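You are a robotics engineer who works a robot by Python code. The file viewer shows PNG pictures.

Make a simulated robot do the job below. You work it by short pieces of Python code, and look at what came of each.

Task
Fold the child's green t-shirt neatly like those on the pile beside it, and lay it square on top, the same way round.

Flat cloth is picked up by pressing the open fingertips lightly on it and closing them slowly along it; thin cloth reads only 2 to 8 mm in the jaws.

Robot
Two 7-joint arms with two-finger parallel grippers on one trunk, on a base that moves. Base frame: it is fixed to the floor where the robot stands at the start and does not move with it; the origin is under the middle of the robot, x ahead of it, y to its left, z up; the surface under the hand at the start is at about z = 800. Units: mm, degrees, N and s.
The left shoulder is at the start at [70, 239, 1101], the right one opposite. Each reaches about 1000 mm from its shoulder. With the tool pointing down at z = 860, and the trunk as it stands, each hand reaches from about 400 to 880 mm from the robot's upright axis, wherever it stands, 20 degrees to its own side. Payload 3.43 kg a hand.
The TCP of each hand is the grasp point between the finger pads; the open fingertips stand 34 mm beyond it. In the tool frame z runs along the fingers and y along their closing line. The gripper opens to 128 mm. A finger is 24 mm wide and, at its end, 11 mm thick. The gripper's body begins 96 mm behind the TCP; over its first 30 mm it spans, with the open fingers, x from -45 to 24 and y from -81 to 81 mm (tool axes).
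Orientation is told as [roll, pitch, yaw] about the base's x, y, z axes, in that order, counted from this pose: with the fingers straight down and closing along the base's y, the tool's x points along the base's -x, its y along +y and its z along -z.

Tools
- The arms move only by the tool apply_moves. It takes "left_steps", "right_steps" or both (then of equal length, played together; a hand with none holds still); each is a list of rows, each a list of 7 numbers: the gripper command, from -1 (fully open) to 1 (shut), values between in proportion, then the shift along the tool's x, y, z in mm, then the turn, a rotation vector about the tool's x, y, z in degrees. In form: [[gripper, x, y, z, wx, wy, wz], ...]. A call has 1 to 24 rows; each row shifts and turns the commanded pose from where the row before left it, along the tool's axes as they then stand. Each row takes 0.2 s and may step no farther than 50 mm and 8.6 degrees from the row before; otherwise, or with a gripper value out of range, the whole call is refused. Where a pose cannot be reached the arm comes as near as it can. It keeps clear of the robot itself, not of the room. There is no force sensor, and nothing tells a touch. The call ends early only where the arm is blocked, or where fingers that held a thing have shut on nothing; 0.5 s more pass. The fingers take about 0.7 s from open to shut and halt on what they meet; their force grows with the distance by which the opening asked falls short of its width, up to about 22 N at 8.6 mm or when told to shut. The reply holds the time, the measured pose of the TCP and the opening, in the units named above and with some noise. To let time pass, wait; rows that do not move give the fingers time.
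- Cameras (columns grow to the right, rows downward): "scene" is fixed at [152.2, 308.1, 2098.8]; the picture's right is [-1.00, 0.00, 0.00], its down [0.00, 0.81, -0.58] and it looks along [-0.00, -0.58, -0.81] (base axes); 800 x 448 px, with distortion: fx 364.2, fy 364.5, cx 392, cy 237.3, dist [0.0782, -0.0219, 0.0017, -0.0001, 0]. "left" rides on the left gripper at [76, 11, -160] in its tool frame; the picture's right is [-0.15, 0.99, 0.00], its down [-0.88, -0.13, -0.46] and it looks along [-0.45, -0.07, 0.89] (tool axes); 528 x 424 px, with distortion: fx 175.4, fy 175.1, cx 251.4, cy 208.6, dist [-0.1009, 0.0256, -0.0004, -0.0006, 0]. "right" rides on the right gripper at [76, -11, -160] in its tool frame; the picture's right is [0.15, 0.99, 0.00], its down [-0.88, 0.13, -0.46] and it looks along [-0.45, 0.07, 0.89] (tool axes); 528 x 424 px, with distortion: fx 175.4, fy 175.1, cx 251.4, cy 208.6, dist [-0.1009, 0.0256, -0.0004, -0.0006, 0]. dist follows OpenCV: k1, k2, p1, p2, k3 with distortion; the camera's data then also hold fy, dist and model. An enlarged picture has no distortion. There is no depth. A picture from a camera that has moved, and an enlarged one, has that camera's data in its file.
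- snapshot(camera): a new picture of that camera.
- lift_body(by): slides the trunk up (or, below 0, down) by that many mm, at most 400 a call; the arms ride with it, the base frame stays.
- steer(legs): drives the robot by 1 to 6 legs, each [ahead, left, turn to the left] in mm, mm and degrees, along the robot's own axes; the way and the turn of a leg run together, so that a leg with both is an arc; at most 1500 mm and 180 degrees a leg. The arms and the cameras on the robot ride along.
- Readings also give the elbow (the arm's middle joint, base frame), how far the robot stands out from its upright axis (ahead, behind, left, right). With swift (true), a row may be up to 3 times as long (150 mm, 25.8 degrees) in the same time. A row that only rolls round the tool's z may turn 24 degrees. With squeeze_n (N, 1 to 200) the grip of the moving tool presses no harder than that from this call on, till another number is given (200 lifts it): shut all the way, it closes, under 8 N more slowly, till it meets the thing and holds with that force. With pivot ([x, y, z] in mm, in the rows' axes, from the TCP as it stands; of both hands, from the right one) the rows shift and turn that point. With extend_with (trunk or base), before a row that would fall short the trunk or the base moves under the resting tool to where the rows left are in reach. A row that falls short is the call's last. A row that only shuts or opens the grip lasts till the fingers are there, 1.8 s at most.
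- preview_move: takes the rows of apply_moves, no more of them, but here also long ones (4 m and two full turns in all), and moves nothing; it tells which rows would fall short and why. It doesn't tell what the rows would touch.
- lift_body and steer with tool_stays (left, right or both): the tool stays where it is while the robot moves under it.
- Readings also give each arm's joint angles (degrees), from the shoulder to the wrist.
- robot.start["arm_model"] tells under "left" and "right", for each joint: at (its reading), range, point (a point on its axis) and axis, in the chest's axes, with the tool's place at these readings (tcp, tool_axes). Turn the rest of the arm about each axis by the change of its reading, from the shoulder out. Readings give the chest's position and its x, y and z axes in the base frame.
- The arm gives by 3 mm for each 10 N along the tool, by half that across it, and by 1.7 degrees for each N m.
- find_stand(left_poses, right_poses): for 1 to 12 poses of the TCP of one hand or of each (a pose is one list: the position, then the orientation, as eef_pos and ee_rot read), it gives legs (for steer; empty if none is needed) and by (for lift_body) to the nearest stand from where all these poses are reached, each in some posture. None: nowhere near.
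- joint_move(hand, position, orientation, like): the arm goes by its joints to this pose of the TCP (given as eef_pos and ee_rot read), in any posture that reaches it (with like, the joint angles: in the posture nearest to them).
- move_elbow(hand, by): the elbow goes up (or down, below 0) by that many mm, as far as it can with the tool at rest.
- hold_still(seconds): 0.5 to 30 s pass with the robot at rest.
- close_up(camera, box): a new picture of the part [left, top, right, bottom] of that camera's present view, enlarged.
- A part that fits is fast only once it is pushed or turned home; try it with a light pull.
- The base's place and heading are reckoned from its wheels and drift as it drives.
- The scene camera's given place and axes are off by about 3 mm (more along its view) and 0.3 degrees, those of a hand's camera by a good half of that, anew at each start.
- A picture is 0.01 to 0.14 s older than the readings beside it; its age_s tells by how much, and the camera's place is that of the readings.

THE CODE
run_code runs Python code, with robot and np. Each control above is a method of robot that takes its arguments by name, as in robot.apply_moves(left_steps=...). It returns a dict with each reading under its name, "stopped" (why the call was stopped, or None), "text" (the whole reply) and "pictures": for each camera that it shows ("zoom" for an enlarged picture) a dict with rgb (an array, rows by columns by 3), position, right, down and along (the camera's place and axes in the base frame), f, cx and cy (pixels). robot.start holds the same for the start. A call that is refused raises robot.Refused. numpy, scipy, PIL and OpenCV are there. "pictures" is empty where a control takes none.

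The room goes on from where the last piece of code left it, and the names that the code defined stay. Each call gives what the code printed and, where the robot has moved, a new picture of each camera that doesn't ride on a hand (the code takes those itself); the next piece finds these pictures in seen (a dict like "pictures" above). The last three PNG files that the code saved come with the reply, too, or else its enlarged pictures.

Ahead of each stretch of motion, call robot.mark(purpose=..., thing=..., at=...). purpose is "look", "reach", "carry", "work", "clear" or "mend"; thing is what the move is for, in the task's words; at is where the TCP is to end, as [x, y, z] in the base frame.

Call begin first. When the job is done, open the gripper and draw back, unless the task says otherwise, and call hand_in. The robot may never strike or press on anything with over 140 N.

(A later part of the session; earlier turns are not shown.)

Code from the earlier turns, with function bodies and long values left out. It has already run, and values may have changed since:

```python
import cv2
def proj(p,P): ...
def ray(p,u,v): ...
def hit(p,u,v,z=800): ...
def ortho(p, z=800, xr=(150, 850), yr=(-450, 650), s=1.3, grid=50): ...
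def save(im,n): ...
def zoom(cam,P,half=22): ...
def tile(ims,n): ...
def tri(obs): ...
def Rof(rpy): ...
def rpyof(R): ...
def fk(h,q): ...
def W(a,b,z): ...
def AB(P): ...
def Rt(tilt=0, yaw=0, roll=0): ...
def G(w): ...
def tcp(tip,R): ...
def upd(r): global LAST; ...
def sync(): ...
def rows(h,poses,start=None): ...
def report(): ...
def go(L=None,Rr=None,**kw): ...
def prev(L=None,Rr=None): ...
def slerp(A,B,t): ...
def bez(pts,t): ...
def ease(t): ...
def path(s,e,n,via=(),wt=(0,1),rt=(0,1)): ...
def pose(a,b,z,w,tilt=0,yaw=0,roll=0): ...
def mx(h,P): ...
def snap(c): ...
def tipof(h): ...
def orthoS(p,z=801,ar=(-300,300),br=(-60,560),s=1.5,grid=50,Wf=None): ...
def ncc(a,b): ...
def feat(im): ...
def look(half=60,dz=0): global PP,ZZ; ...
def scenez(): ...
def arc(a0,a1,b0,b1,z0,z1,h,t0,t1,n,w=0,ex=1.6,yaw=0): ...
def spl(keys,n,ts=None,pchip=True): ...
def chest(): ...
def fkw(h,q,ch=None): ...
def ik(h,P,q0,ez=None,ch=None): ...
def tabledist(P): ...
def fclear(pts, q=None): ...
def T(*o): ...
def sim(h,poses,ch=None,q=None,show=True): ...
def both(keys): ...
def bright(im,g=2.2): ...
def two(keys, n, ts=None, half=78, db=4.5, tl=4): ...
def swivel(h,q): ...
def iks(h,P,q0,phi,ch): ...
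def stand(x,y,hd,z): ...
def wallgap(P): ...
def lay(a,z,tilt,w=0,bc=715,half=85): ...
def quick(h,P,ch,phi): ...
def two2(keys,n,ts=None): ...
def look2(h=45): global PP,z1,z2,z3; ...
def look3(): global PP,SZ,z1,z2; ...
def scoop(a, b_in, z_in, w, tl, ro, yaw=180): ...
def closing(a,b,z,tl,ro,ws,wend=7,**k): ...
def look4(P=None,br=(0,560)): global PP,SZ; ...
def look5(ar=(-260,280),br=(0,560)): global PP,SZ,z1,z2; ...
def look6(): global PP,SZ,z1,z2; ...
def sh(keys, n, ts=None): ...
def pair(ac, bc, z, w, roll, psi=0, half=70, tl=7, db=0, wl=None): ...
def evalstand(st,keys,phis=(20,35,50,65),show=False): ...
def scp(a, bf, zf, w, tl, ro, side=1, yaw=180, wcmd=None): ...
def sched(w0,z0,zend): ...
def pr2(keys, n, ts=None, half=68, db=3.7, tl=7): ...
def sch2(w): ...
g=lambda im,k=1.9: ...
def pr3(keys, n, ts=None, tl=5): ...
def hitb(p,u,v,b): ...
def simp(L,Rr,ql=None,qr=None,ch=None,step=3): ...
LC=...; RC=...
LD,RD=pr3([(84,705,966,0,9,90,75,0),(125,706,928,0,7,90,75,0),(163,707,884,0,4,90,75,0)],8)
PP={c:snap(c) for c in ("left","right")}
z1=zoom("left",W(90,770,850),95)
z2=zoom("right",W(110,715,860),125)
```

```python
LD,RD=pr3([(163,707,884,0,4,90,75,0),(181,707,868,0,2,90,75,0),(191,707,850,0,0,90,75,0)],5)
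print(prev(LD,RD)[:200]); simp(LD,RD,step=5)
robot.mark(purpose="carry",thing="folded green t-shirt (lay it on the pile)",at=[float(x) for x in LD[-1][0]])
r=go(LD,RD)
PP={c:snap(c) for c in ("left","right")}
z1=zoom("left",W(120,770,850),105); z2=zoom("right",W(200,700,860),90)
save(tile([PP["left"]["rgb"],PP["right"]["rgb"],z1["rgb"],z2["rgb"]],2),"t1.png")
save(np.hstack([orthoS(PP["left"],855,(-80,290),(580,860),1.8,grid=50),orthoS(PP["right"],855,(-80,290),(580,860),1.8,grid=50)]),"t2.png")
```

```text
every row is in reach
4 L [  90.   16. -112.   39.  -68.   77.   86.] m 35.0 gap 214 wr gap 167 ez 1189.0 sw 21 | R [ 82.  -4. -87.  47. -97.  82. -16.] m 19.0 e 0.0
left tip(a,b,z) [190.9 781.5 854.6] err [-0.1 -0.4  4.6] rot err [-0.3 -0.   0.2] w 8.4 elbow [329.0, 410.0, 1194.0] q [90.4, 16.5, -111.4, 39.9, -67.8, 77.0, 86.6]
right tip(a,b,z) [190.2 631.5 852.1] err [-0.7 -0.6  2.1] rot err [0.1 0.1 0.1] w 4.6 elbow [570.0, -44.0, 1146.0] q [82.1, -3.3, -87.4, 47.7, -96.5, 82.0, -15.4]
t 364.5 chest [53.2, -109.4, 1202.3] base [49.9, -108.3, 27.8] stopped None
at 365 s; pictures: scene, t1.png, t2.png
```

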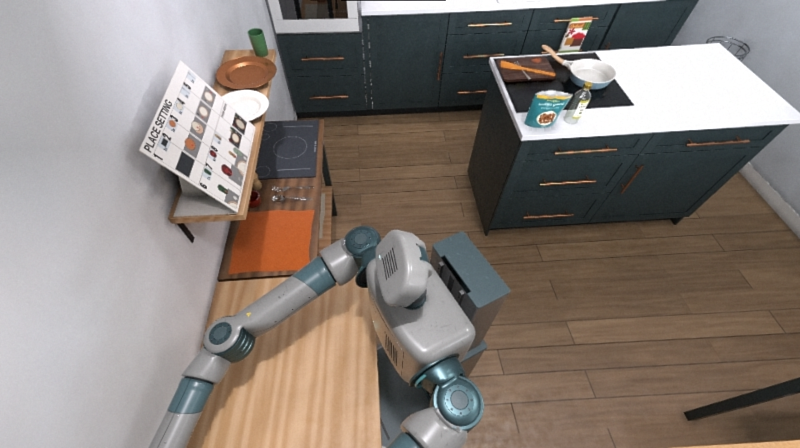

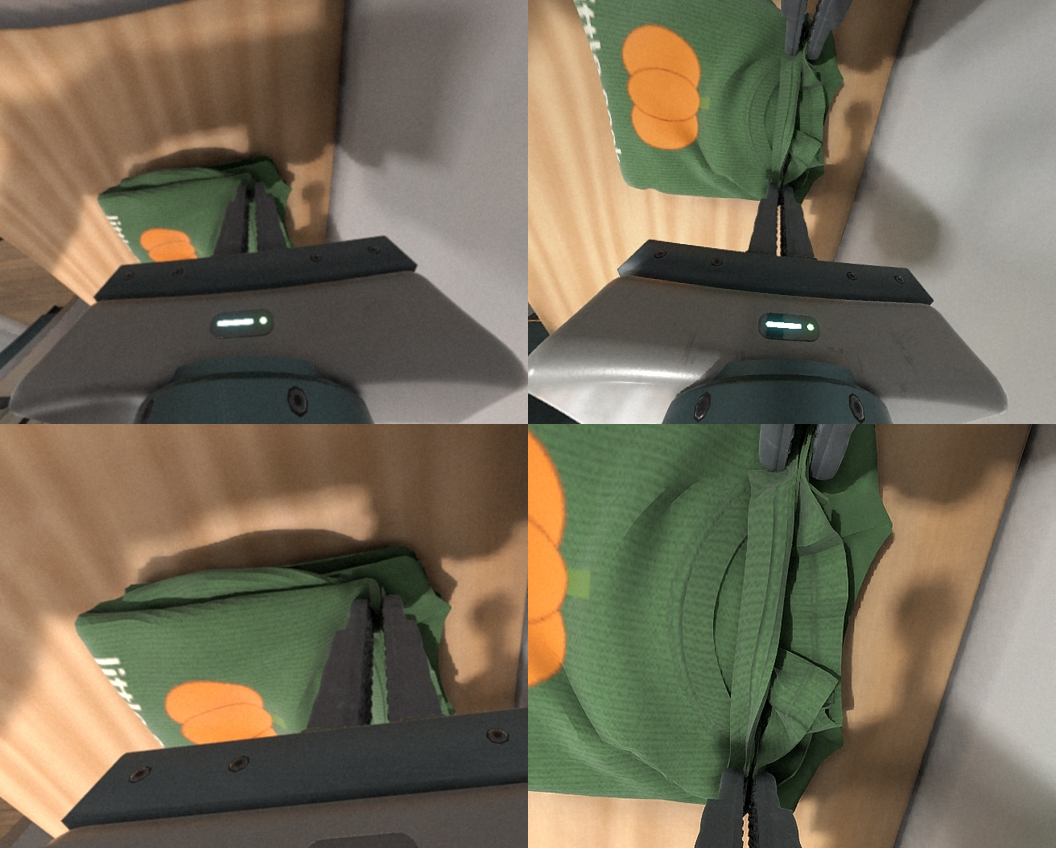

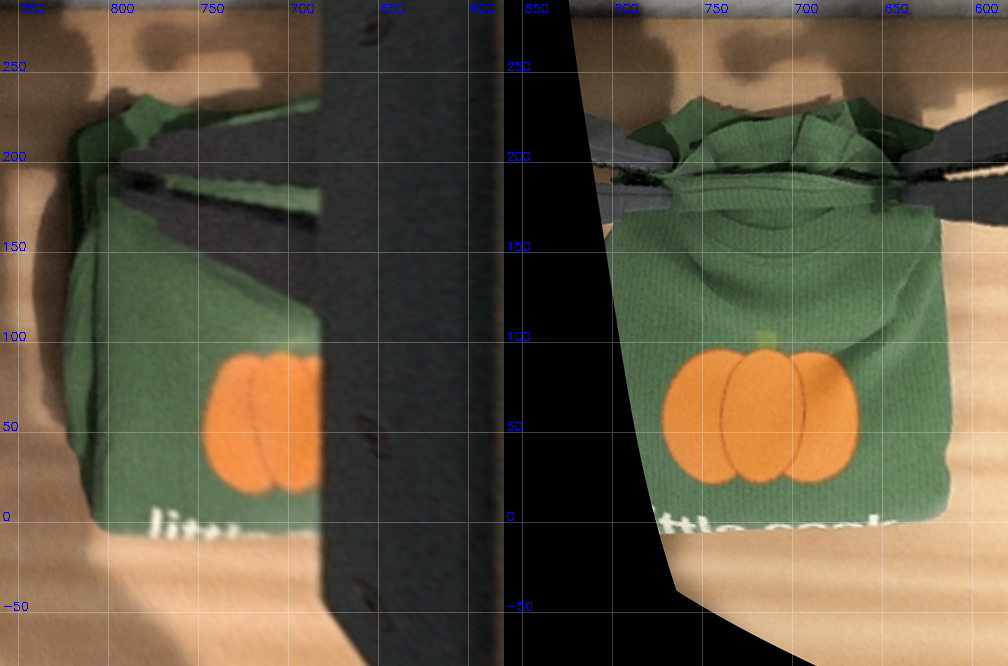

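```python
def inpad(ain,zin,w,ro,bc=707,half=75,tl=5):
    c,s=np.cos(np.radians(ro)),np.sin(np.radians(-ro))
    return pair(ain+w/2*c,bc,zin+w/2*s,w,ro,90,half,tl,0)
ks=[(187,854,14,-2),(187,857,24,-6),(189,861,32,-11),(196,865,32,-16),(207,866,32,-20),(219,866,32,-24),(231,865,32,-27),(242,865,32,-28),(245,875,32,-28),(243,895,32,-27),(232,915,32,-25)]
PR=[inpad(*k) for k in ks]; L=[p[0] for p in PR]; Rr=[p[1] for p in PR]
print(prev(L,Rr)[:200],mx("left",L)); simp(L,Rr,step=4)
pts=np.array([[x,y,z] for x in (-45,24,100) for y in (-85,85) for z in (-96,-170)]+[[0,y,34] for y in (-28,28)])
print("max a",max(AB(P[0]+P[1]@p)[0] for P in L+Rr for p in pts))
```

```text
every row is in reach (np.float64(22.2), np.float64(5.0))
3 L [  93.   27. -111.   60.  -74.   58.   96.] m 36.0 gap 156 wr gap 167 ez 1210.0 sw 19 | R [  85.   -1.  -93.   60. -109.   78.   -3.] m 22.0 e 0.0
7 L [  91.   28. -109.   62.  -79.   46.   97.] m 38.0 gap 150 wr gap 167 ez 1197.0 sw 17 | R [  86.   -1.  -98.   61. -118.   75.    1.] m 22.0 e 0.0
10 L [  95.   28. -109.   62.  -76.   53.   97.] m 38.0 gap 149 wr gap 167 ez 1229.0 sw 17 | R [  89.   -1.  -95.   62. -113.   79.   -1.] m 22.0 e 0.0
max a 283.84969408579275
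at 368 s; pictures: scene
```

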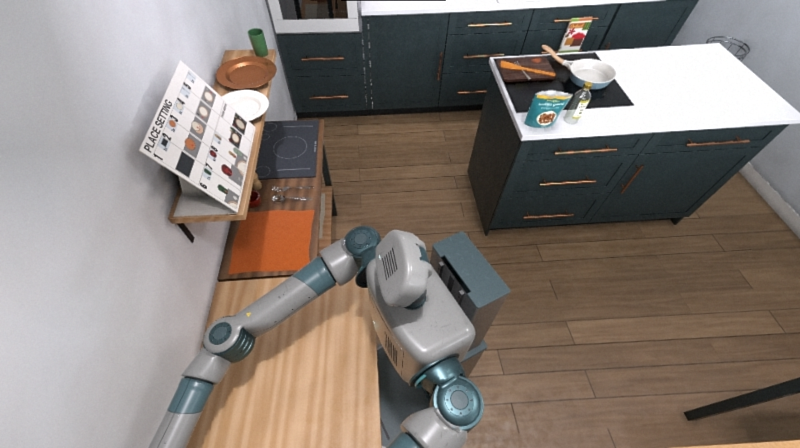

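```python
robot.mark(purpose="work",thing="folded green t-shirt (let go and smooth the shoulders)",at=[float(x) for x in L[7][0]])
r=go(L,Rr)
PP={c:snap(c) for c in ("left","right")}
z1=zoom("left",W(150,750,855),110); z2=zoom("right",W(170,710,860),115)
save(tile([PP["left"]["rgb"],PP["right"]["rgb"],z1["rgb"],z2["rgb"]],2),"t1.png")
save(np.hstack([orthoS(PP["left"],858,(-60,290),(580,860),1.8,grid=50),orthoS(PP["right"],858,(-60,290),(580,860),1.8,grid=50)]),"t2.png")
```

```text
left tip(a,b,z) [246.9 782.9 920. ] err [ 0.3  1.  -1.8] rot err [-0.2 -0.   0.1] w 32.3 elbow [263.0, 472.0, 1237.0] q [96.8, 28.6, -110.8, 64.3, -75.6, 51.3, 97.9]
right tip(a,b,z) [246.7 631.4 921.1] err [ 0.3 -0.5 -0.7] rot err [-0.2 -0.  -0. ] w 31.5 elbow [587.0, -62.0, 1196.0] q [89.5, -0.1, -95.1, 64.3, -113.7, 79.9, 0.3]
t 370.6 chest [55.3, -107.5, 1202.2] base [49.9, -108.3, 27.8] stopped None
at 371 s; pictures: scene, t1.png, t2.png
```

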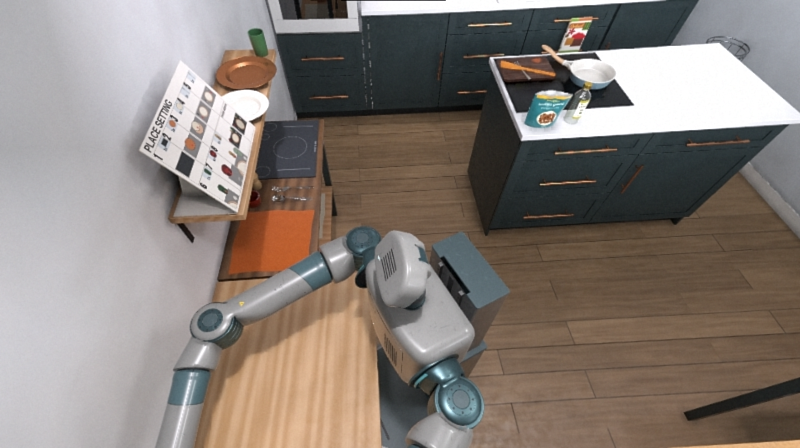

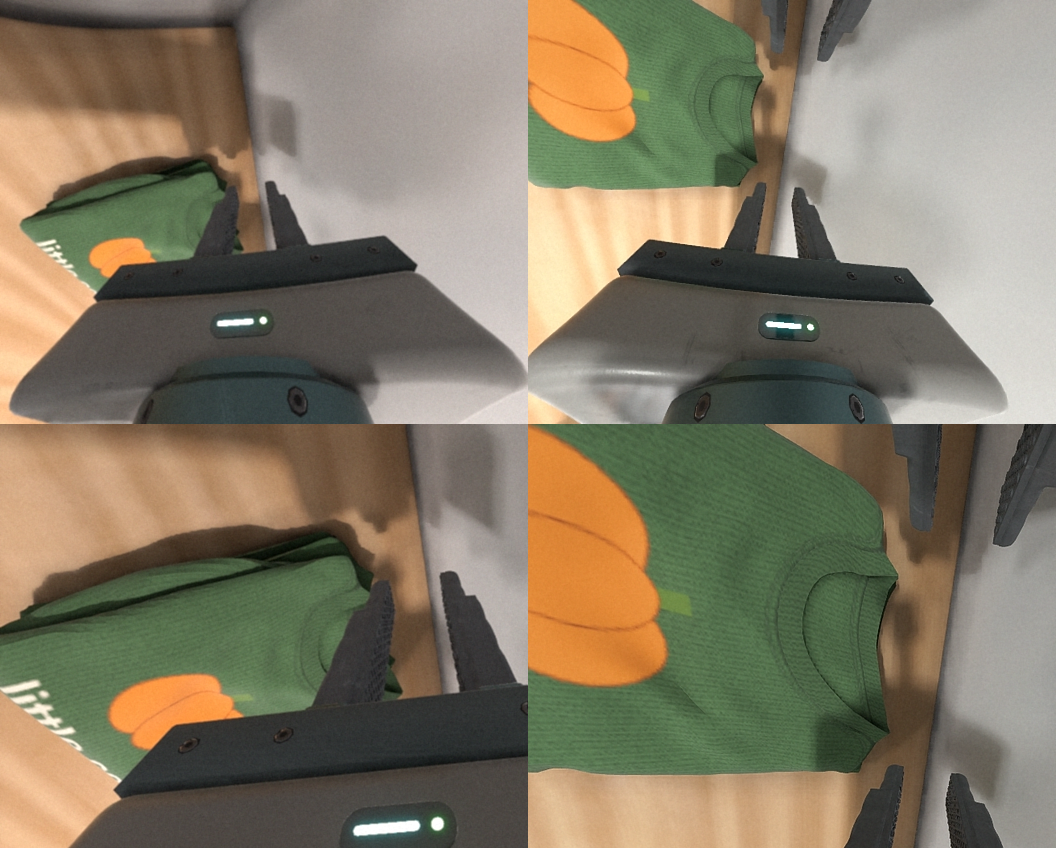

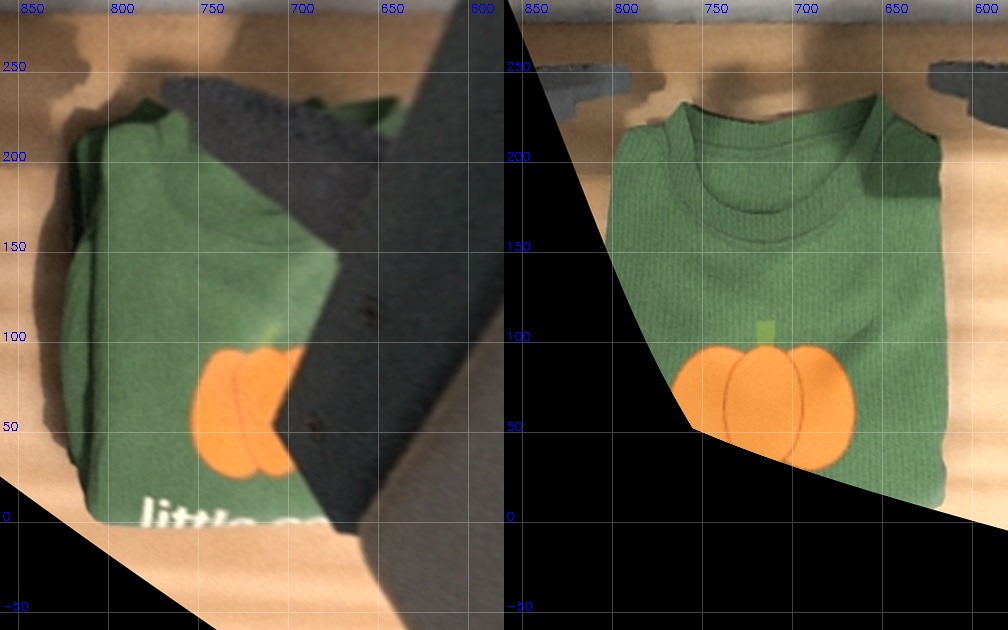

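```python
L,Rr=pr3([(246.5,707,921.8,32,-25,90,75,0),(190,703,965,45,-16,90,77,0),(90,692,1000,60,0,90,80,0),(10,680,1005,70,14,90,82,0)],12)
print(prev(L,Rr)[:200],mx("left",L)); simp(L,Rr,step=4)
robot.mark(purpose="clear",thing="folded green t-shirt",at=[float(x) for x in L[-1][0]])
r=go(L,Rr)
PP={c:snap(c) for c in ("left","right")}
z1=zoom("left",W(120,712,850),85); z2=zoom("right",W(120,712,850),95)
save(tile([PP["left"]["rgb"],PP["right"]["rgb"],z1["rgb"],z2["rgb"]],2),"t1.png")
save(np.hstack([orthoS(z1,858,(-60,290),(580,860),1.8,grid=50),orthoS(z2,858,(-60,290),(580,860),1.8,grid=50)]),"t2.png")
```

```text
every row is in reach (np.float64(26.5), np.float64(4.4))
3 L [ 103.   30. -112.   69.  -72.   63.  100.] m 35.0 gap 137 wr gap 169 ez 1274.0 sw 19 | R [  92.    1.  -90.   68. -104.   86.    1.] m 24.0 e 0.0
7 L [ 109.   33. -115.   76.  -66.   80.  103.] m 32.0 gap 128 wr gap 177 ez 1311.0 sw 20 | R [ 92.   3. -82.  75. -91.  93.   6.] m 22.0 e 0.0
11 L [ 111.   34. -118.   81.  -61.   91.  106.] m 24.0 gap 124 wr gap 188 ez 1321.0 sw 22 | R [ 89.   4. -78.  81. -81.  94.  12.] m 21.0 e 0.0
left tip(a,b,z) [  10.7  762.2 1003.9] err [ 0.6  0.3 -1.1] rot err [-0.2 -0.1 -0.1] w 68.0 elbow [207.0, 491.0, 1322.0] q [111.1, 34.9, -116.9, 81.3, -61.8, 90.8, 106.4]
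right tip(a,b,z) [   9.8  597.7 1004.6] err [-0.2 -0.3 -0.4] rot err [-0.1 -0.2 -0. ] w 69.5 elbow [603.0, -91.0, 1201.0] q [88.7, 4.1, -77.6, 81.6, -80.7, 94.3, 13.1]
t 373.6 chest [54.7, -107.9, 1203.2] base [49.9, -108.3, 27.8] stopped None
at 374 s; pictures: scene, t1.png, t2.png
```

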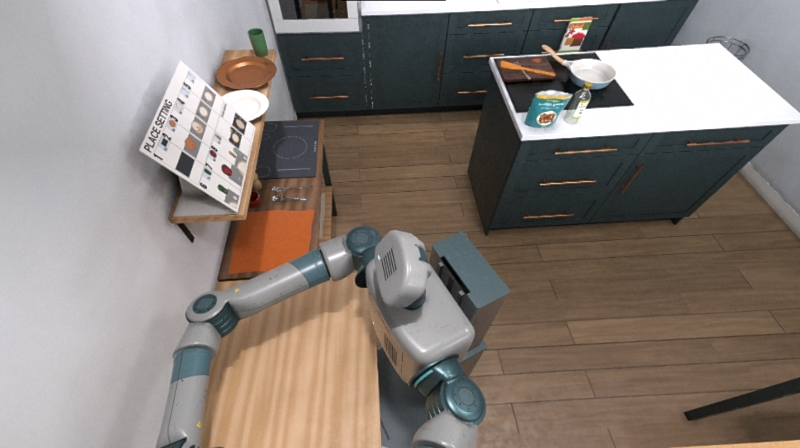

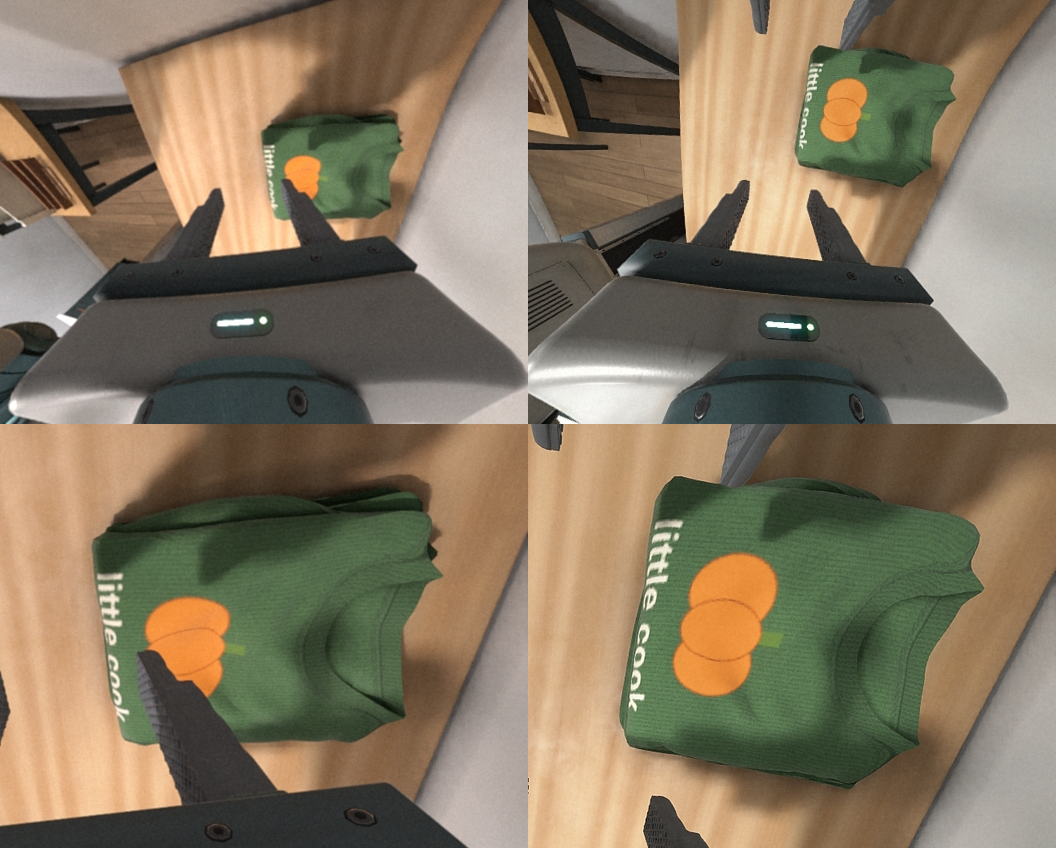

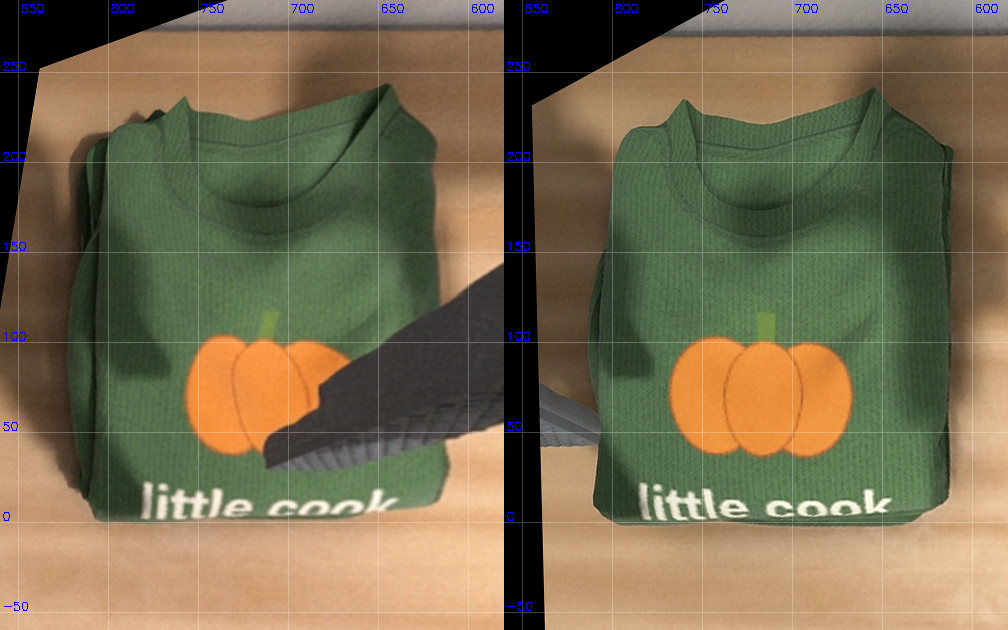

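```python
zA=zoom("left",W(120,712,850),72); zB=zoom("right",W(120,712,850),82)
save(np.hstack([zA["rgb"],zB["rgb"]]),"t1.png")
Zs=np.arange(835,895,1.5); ar=(-10,250); br=(600,830); s=2
def gr(p,z):
    im=orthoS(p,z,ar,br,s,grid=0).astype(np.float32); return im
cost=[]
for z in Zs:
    A_=gr(zA,z).mean(2); B_=gr(zB,z).mean(2)
    def nrm(I):
        m=cv2.GaussianBlur(I,(0,0),9); return I-m
    A_,B_=nrm(cv2.GaussianBlur(A_,(0,0),1.5)),nrm(cv2.GaussianBlur(B_,(0,0),1.5))
    g=lambda I:cv2.GaussianBlur(I,(0,0),14)
    cost.append(g(A_*B_)/np.sqrt(g(A_*A_)*g(B_*B_)+1e-3))
cost=np.array(cost); zi=Zs[cost.argmax(0)]; cf=cost.max(0)
for a in range(230,0,-22):
    print(a," ".join(("%4d"%zi[int((ar[1]-a)*s),int((br[1]-b)*s)] if cf[int((ar[1]-a)*s),int((br[1]-b)*s)]>0.6 else "   .") for b in range(800,615,-20)))
```

```text
230    .    .  860  868    .  835    .  869  869  865
208    .    .    .  878    .    .  859  862  866    .
186    .    .    .  860  857  859  860    .    .    .
164    .    .    .  868    .  860  862  863    .    .
142  856  868    .    .    .  868    .  868  866    .
120  857  872    .    .    .    .    .  865    .    .
98    .  875  872  868  862  859  866    .    .    .
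76    .  875  875    .    .    .    .    .    .    .
54    .    .  875  874    .    .    .    .    .    .
32    .  866  868  871  835    .    .  869    .  859
10    .  865  866  866  866  865  863  866    .  854
at 374 s; pictures: t1.png
```

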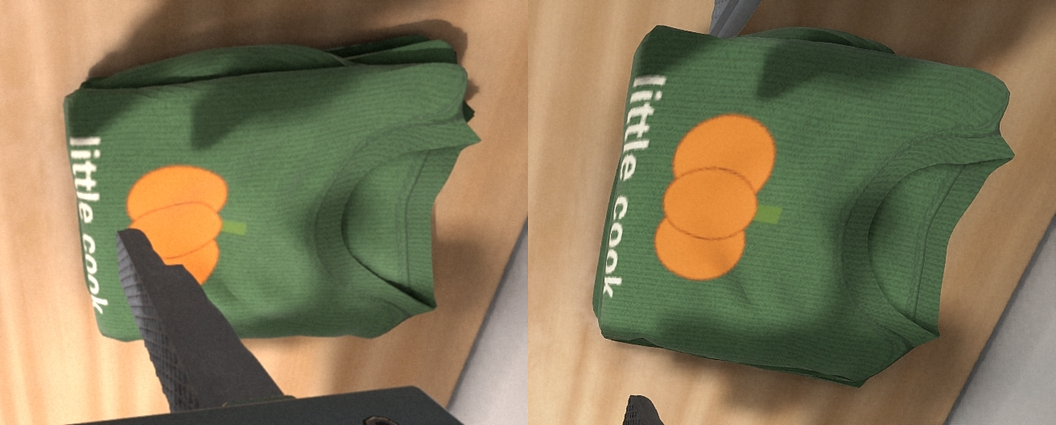

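```python
L,Rr=pr3([(10,680,1005,70,14,90,82,0),(60,698,945,60,6,90,74,0),(85,708,890,54,0.5,90,70,0),(86,709,865,54,0,90,70,0),(86,709,847,54,0,90,70,0)],12,[0,0.3,0.6,0.8,1],tl=6)
L+=[L[-1]]; Rr+=[Rr[-1]]
print(prev(L,Rr)[:200],mx("left",L)); simp(L,Rr,step=4)
robot.mark(purpose="work",thing="folded green t-shirt (pat the side folds flat)",at=[float(x) for x in L[-1][0]])
r=go(L,Rr)
PP={c:snap(c) for c in ("left","right")}
save(tile([PP["left"]["rgb"],PP["right"]["rgb"]],2),"t1.png")
```

```text
every row is in reach (np.float64(23.0), np.float64(2.7))
3 L [ 104.   34. -116.   76.  -67.   79.  103.] m 31.0 gap 122 wr gap 172 ez 1280.0 sw 22 | R [ 86.   2. -83.  74. -91.  89.   6.] m 25.0 e 0.0
7 L [  99.   34. -116.   75.  -70.   71.  102.] m 31.0 gap 120 wr gap 166 ez 1248.0 sw 22 | R [ 83.  -0. -87.  71. -98.  84.   5.] m 23.0 e 0.0
11 L [  96.   33. -117.   74.  -72.   68.  102.] m 30.0 gap 121 wr gap 166 ez 1229.0 sw 23 | R [  81.   -0.  -89.   70. -100.   82.    4.] m 23.0 e 0.0
12 L [  96.   33. -117.   74.  -72.   68.  102.] m 30.0 gap 121 wr gap 166 ez 1229.0 sw 23 | R [  81.   -0.  -89.   70. -100.   82.    4.] m 23.0 e 0.0
left tip(a,b,z) [ 86.9 778.5 851.1] err [ 1.  -0.4  4.1] rot err [ 0.1  0.  -0.3] w 53.2 elbow [231.0, 494.0, 1234.0] q [97.2, 33.6, -117.1, 75.1, -71.6, 68.0, 101.7]
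right tip(a,b,z) [ 85.8 638.5 850. ] err [-0.2 -0.5  3. ] rot err [-0.1 -0.1  0.2] w 53.6 elbow [582.0, -63.0, 1137.0] q [81.2, -0.4, -89.0, 70.8, -99.4, 82.1, 4.8]
t 376.4 chest [53.6, -108.8, 1201.8] base [49.9, -108.3, 27.8] stopped None
at 376 s; pictures: scene, t1.png
```

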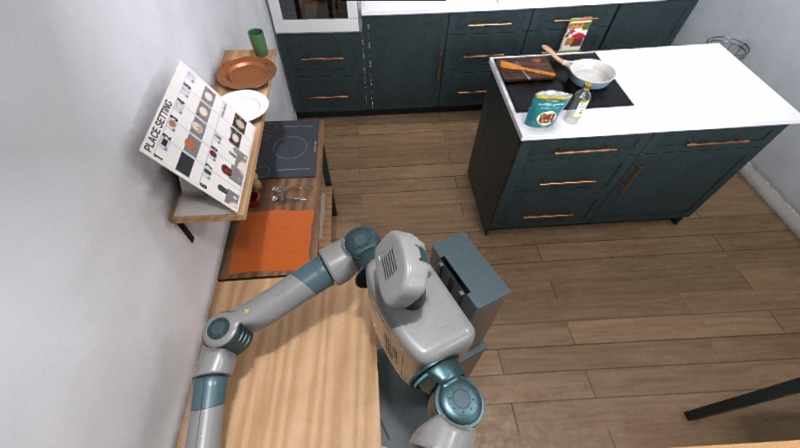

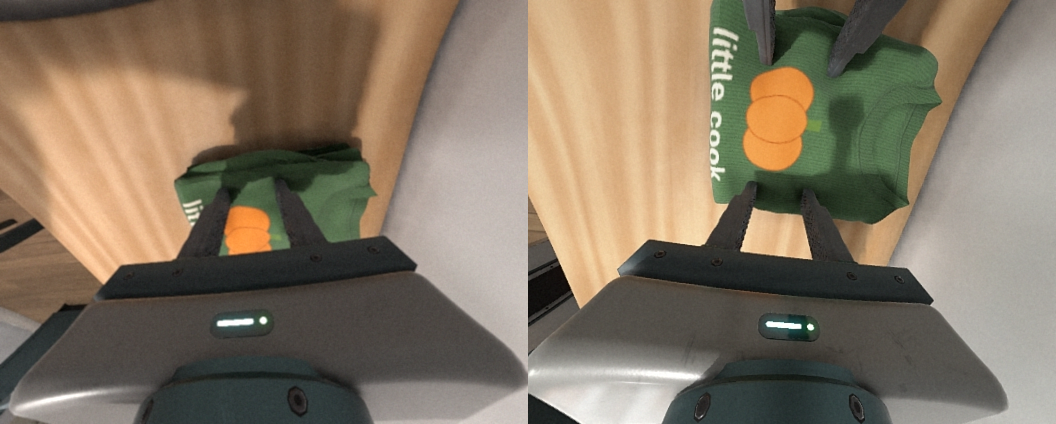

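```python
L,Rr=pr3([(86,709,847,54,0,90,70,0),(86,709,885,54,0,90,70,0),(62,697,950,75,6,90,76,0),(5,672,1005,110,14,90,86,0),(-35,650,1020,128,18,90,90,0)],14,[0,0.2,0.48,0.8,1],tl=6)
print(prev(L,Rr)[:200],mx("left",L)); simp(L,Rr,step=5)
robot.mark(purpose="clear",thing="folded green t-shirt",at=[float(x) for x in L[-1][0]])
r=go(L,Rr)
PP={c:snap(c) for c in ("left","right")}
zA=zoom("left",W(120,712,850),76); zB=zoom("right",W(120,712,850),84)
save(tile([PP["left"]["rgb"],PP["right"]["rgb"],zA["rgb"],zB["rgb"]],2),"t1.png")
def outline(im,ar=(-60,290),br=(580,860),s=1.8):
    P=[(0,612),(0,803),(220,807),(231,780),(241,764),(229,712),(242,660),(231,640),(221,611)]
    cv2.polylines(im,[np.array([[(br[1]-b)*s,(ar[1]-a)*s] for a,b in P],np.int32)],True,(255,0,0),1); return im
save(np.hstack([outline(orthoS(z,858,(-60,290),(580,860),1.8,grid=50)) for z in (zA,zB)]),"t2.png")
cost=[]
for z in Zs:
    A_=gr(zA,z).mean(2); B_=gr(zB,z).mean(2)
    A_,B_=nrm(cv2.GaussianBlur(A_,(0,0),1.5)),nrm(cv2.GaussianBlur(B_,(0,0),1.5))
    cost.append(g(A_*B_)/np.sqrt(g(A_*A_)*g(B_*B_)+1e-3))
cost=np.array(cost); zi=Zs[cost.argmax(0)]; cf=cost.max(0)
for a in range(230,0,-22):
    print(a," ".join(("%4d"%zi[int((ar[1]-a)*s),int((br[1]-b)*s)] if cf[int((ar[1]-a)*s),int((br[1]-b)*s)]>0.6 else "   .") for b in range(800,615,-20)))
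```

```text
every row is in reach (np.float64(18.4), np.float64(2.0))
4 L [ 103.   34. -116.   75.  -68.   76.  102.] m 31.0 gap 123 wr gap 168 ez 1270.0 sw 22 | R [ 86.   1. -85.  73. -93.  87.   5.] m 24.0 e 0.0
9 L [ 110.   34. -117.   79.  -62.   89.  105.] m 26.0 gap 124 wr gap 182 ez 1312.0 sw 21 | R [ 88.   5. -79.  82. -83.  93.  12.] m 22.0 e 0.0
13 L [ 113.   37. -117.   88.  -59.   93.  111.] m 22.0 gap 116 wr gap 205 ez 1331.0 sw 21 | R [ 88.   9. -75.  92. -76.  93.  20.] m 22.0 e 0.0
left tip(a,b,z) [ -34.4  741.  1018.4] err [ 0.5  1.1 -1.6] rot err [ 0.  -0.1 -0.1] w 127.7 elbow [186.0, 496.0, 1337.0] q [114.5, 37.1, -118.6, 88.9, -58.2, 92.4, 110.9]
right tip(a,b,z) [ -35.1  559.9 1018.9] err [-0.1  0.  -1.1] rot err [-0.2 -0.  -0.1] w 127.7 elbow [619.0, -123.0, 1195.0] q [87.8, 8.8, -75.4, 93.3, -76.5, 92.8, 21.1]
t 379.9 chest [54.7, -107.9, 1202.3] base [49.9, -108.3, 27.8] stopped None
230    .    .    .    .  854  848  853    .    .    .
208    .    .  857  869  868    .  859  862    .    .
186    .    .    .  860    .  860  860    .    .    .
164    .  862    .    .    .  862  863    .    .  854
142  871  860    .    .    .    .  865  862    .    .
120  871  860  860  862  863    .  862    .    .    .
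98  871  865  866  865  890  859  865    .    .    .
76    .  865  868  868    .  865  863  863    .    .
54    .  860  866  869  869  835  848    .    .    .
32    .  862  865  868  866  835    .  865    .    .
10    .  862  863  865  863  862  860    .    .    .
at 380 s; pictures: scene, t1.png, t2.png
```

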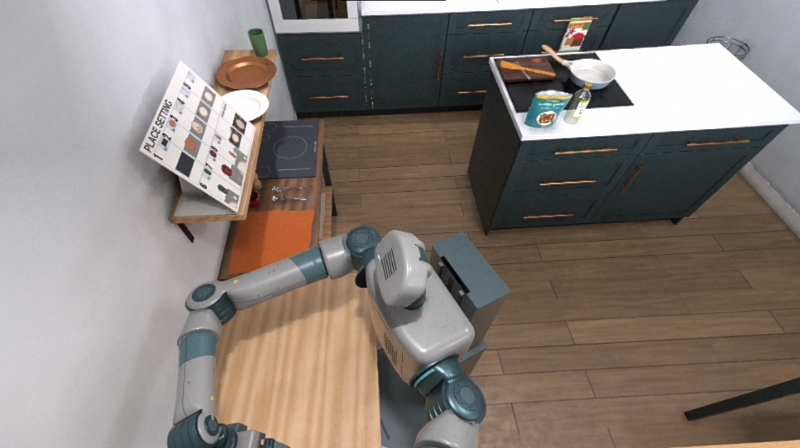

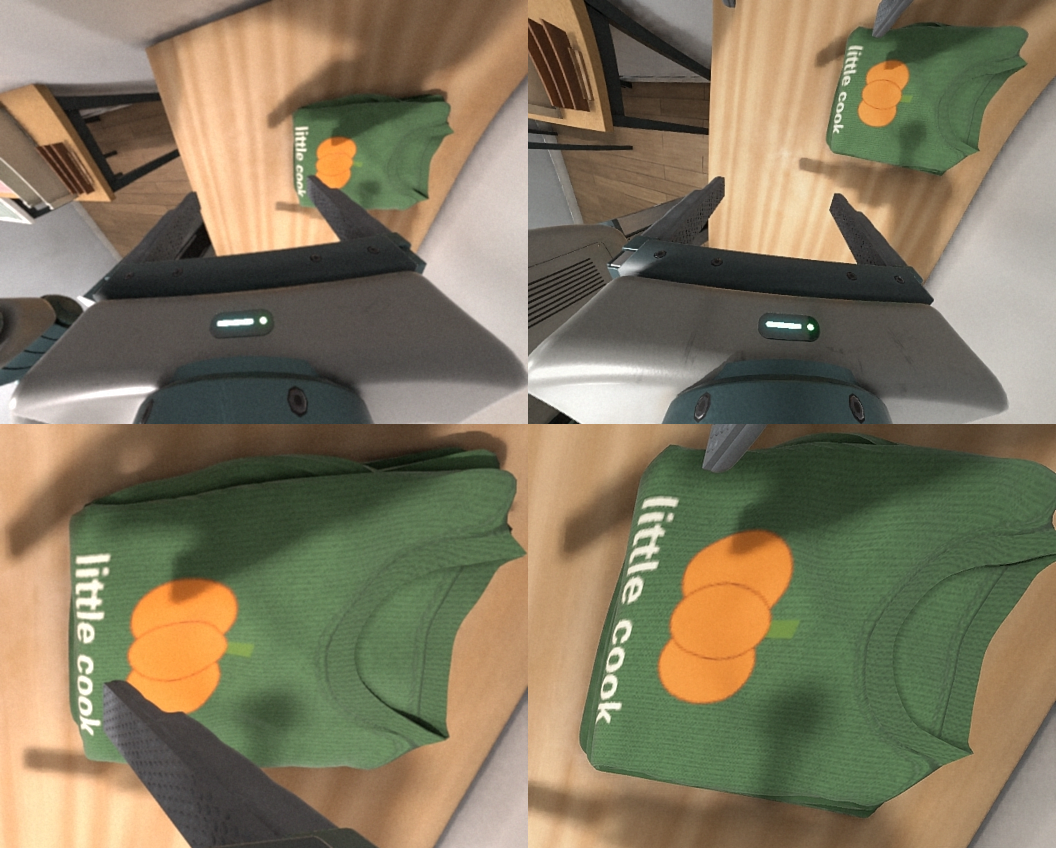

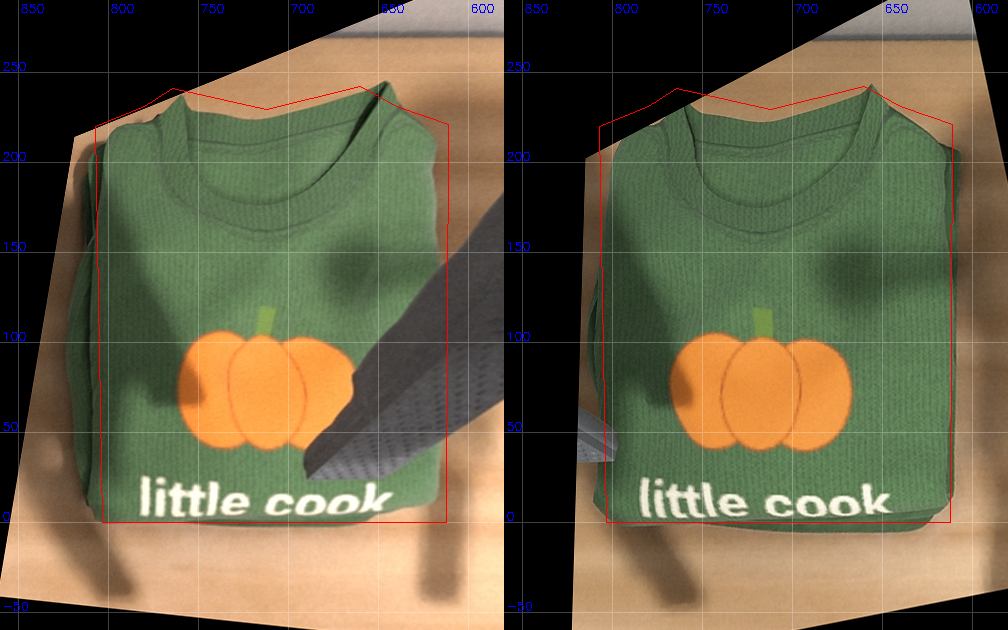

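Request:
hand_in()

```text
Handed in.
```

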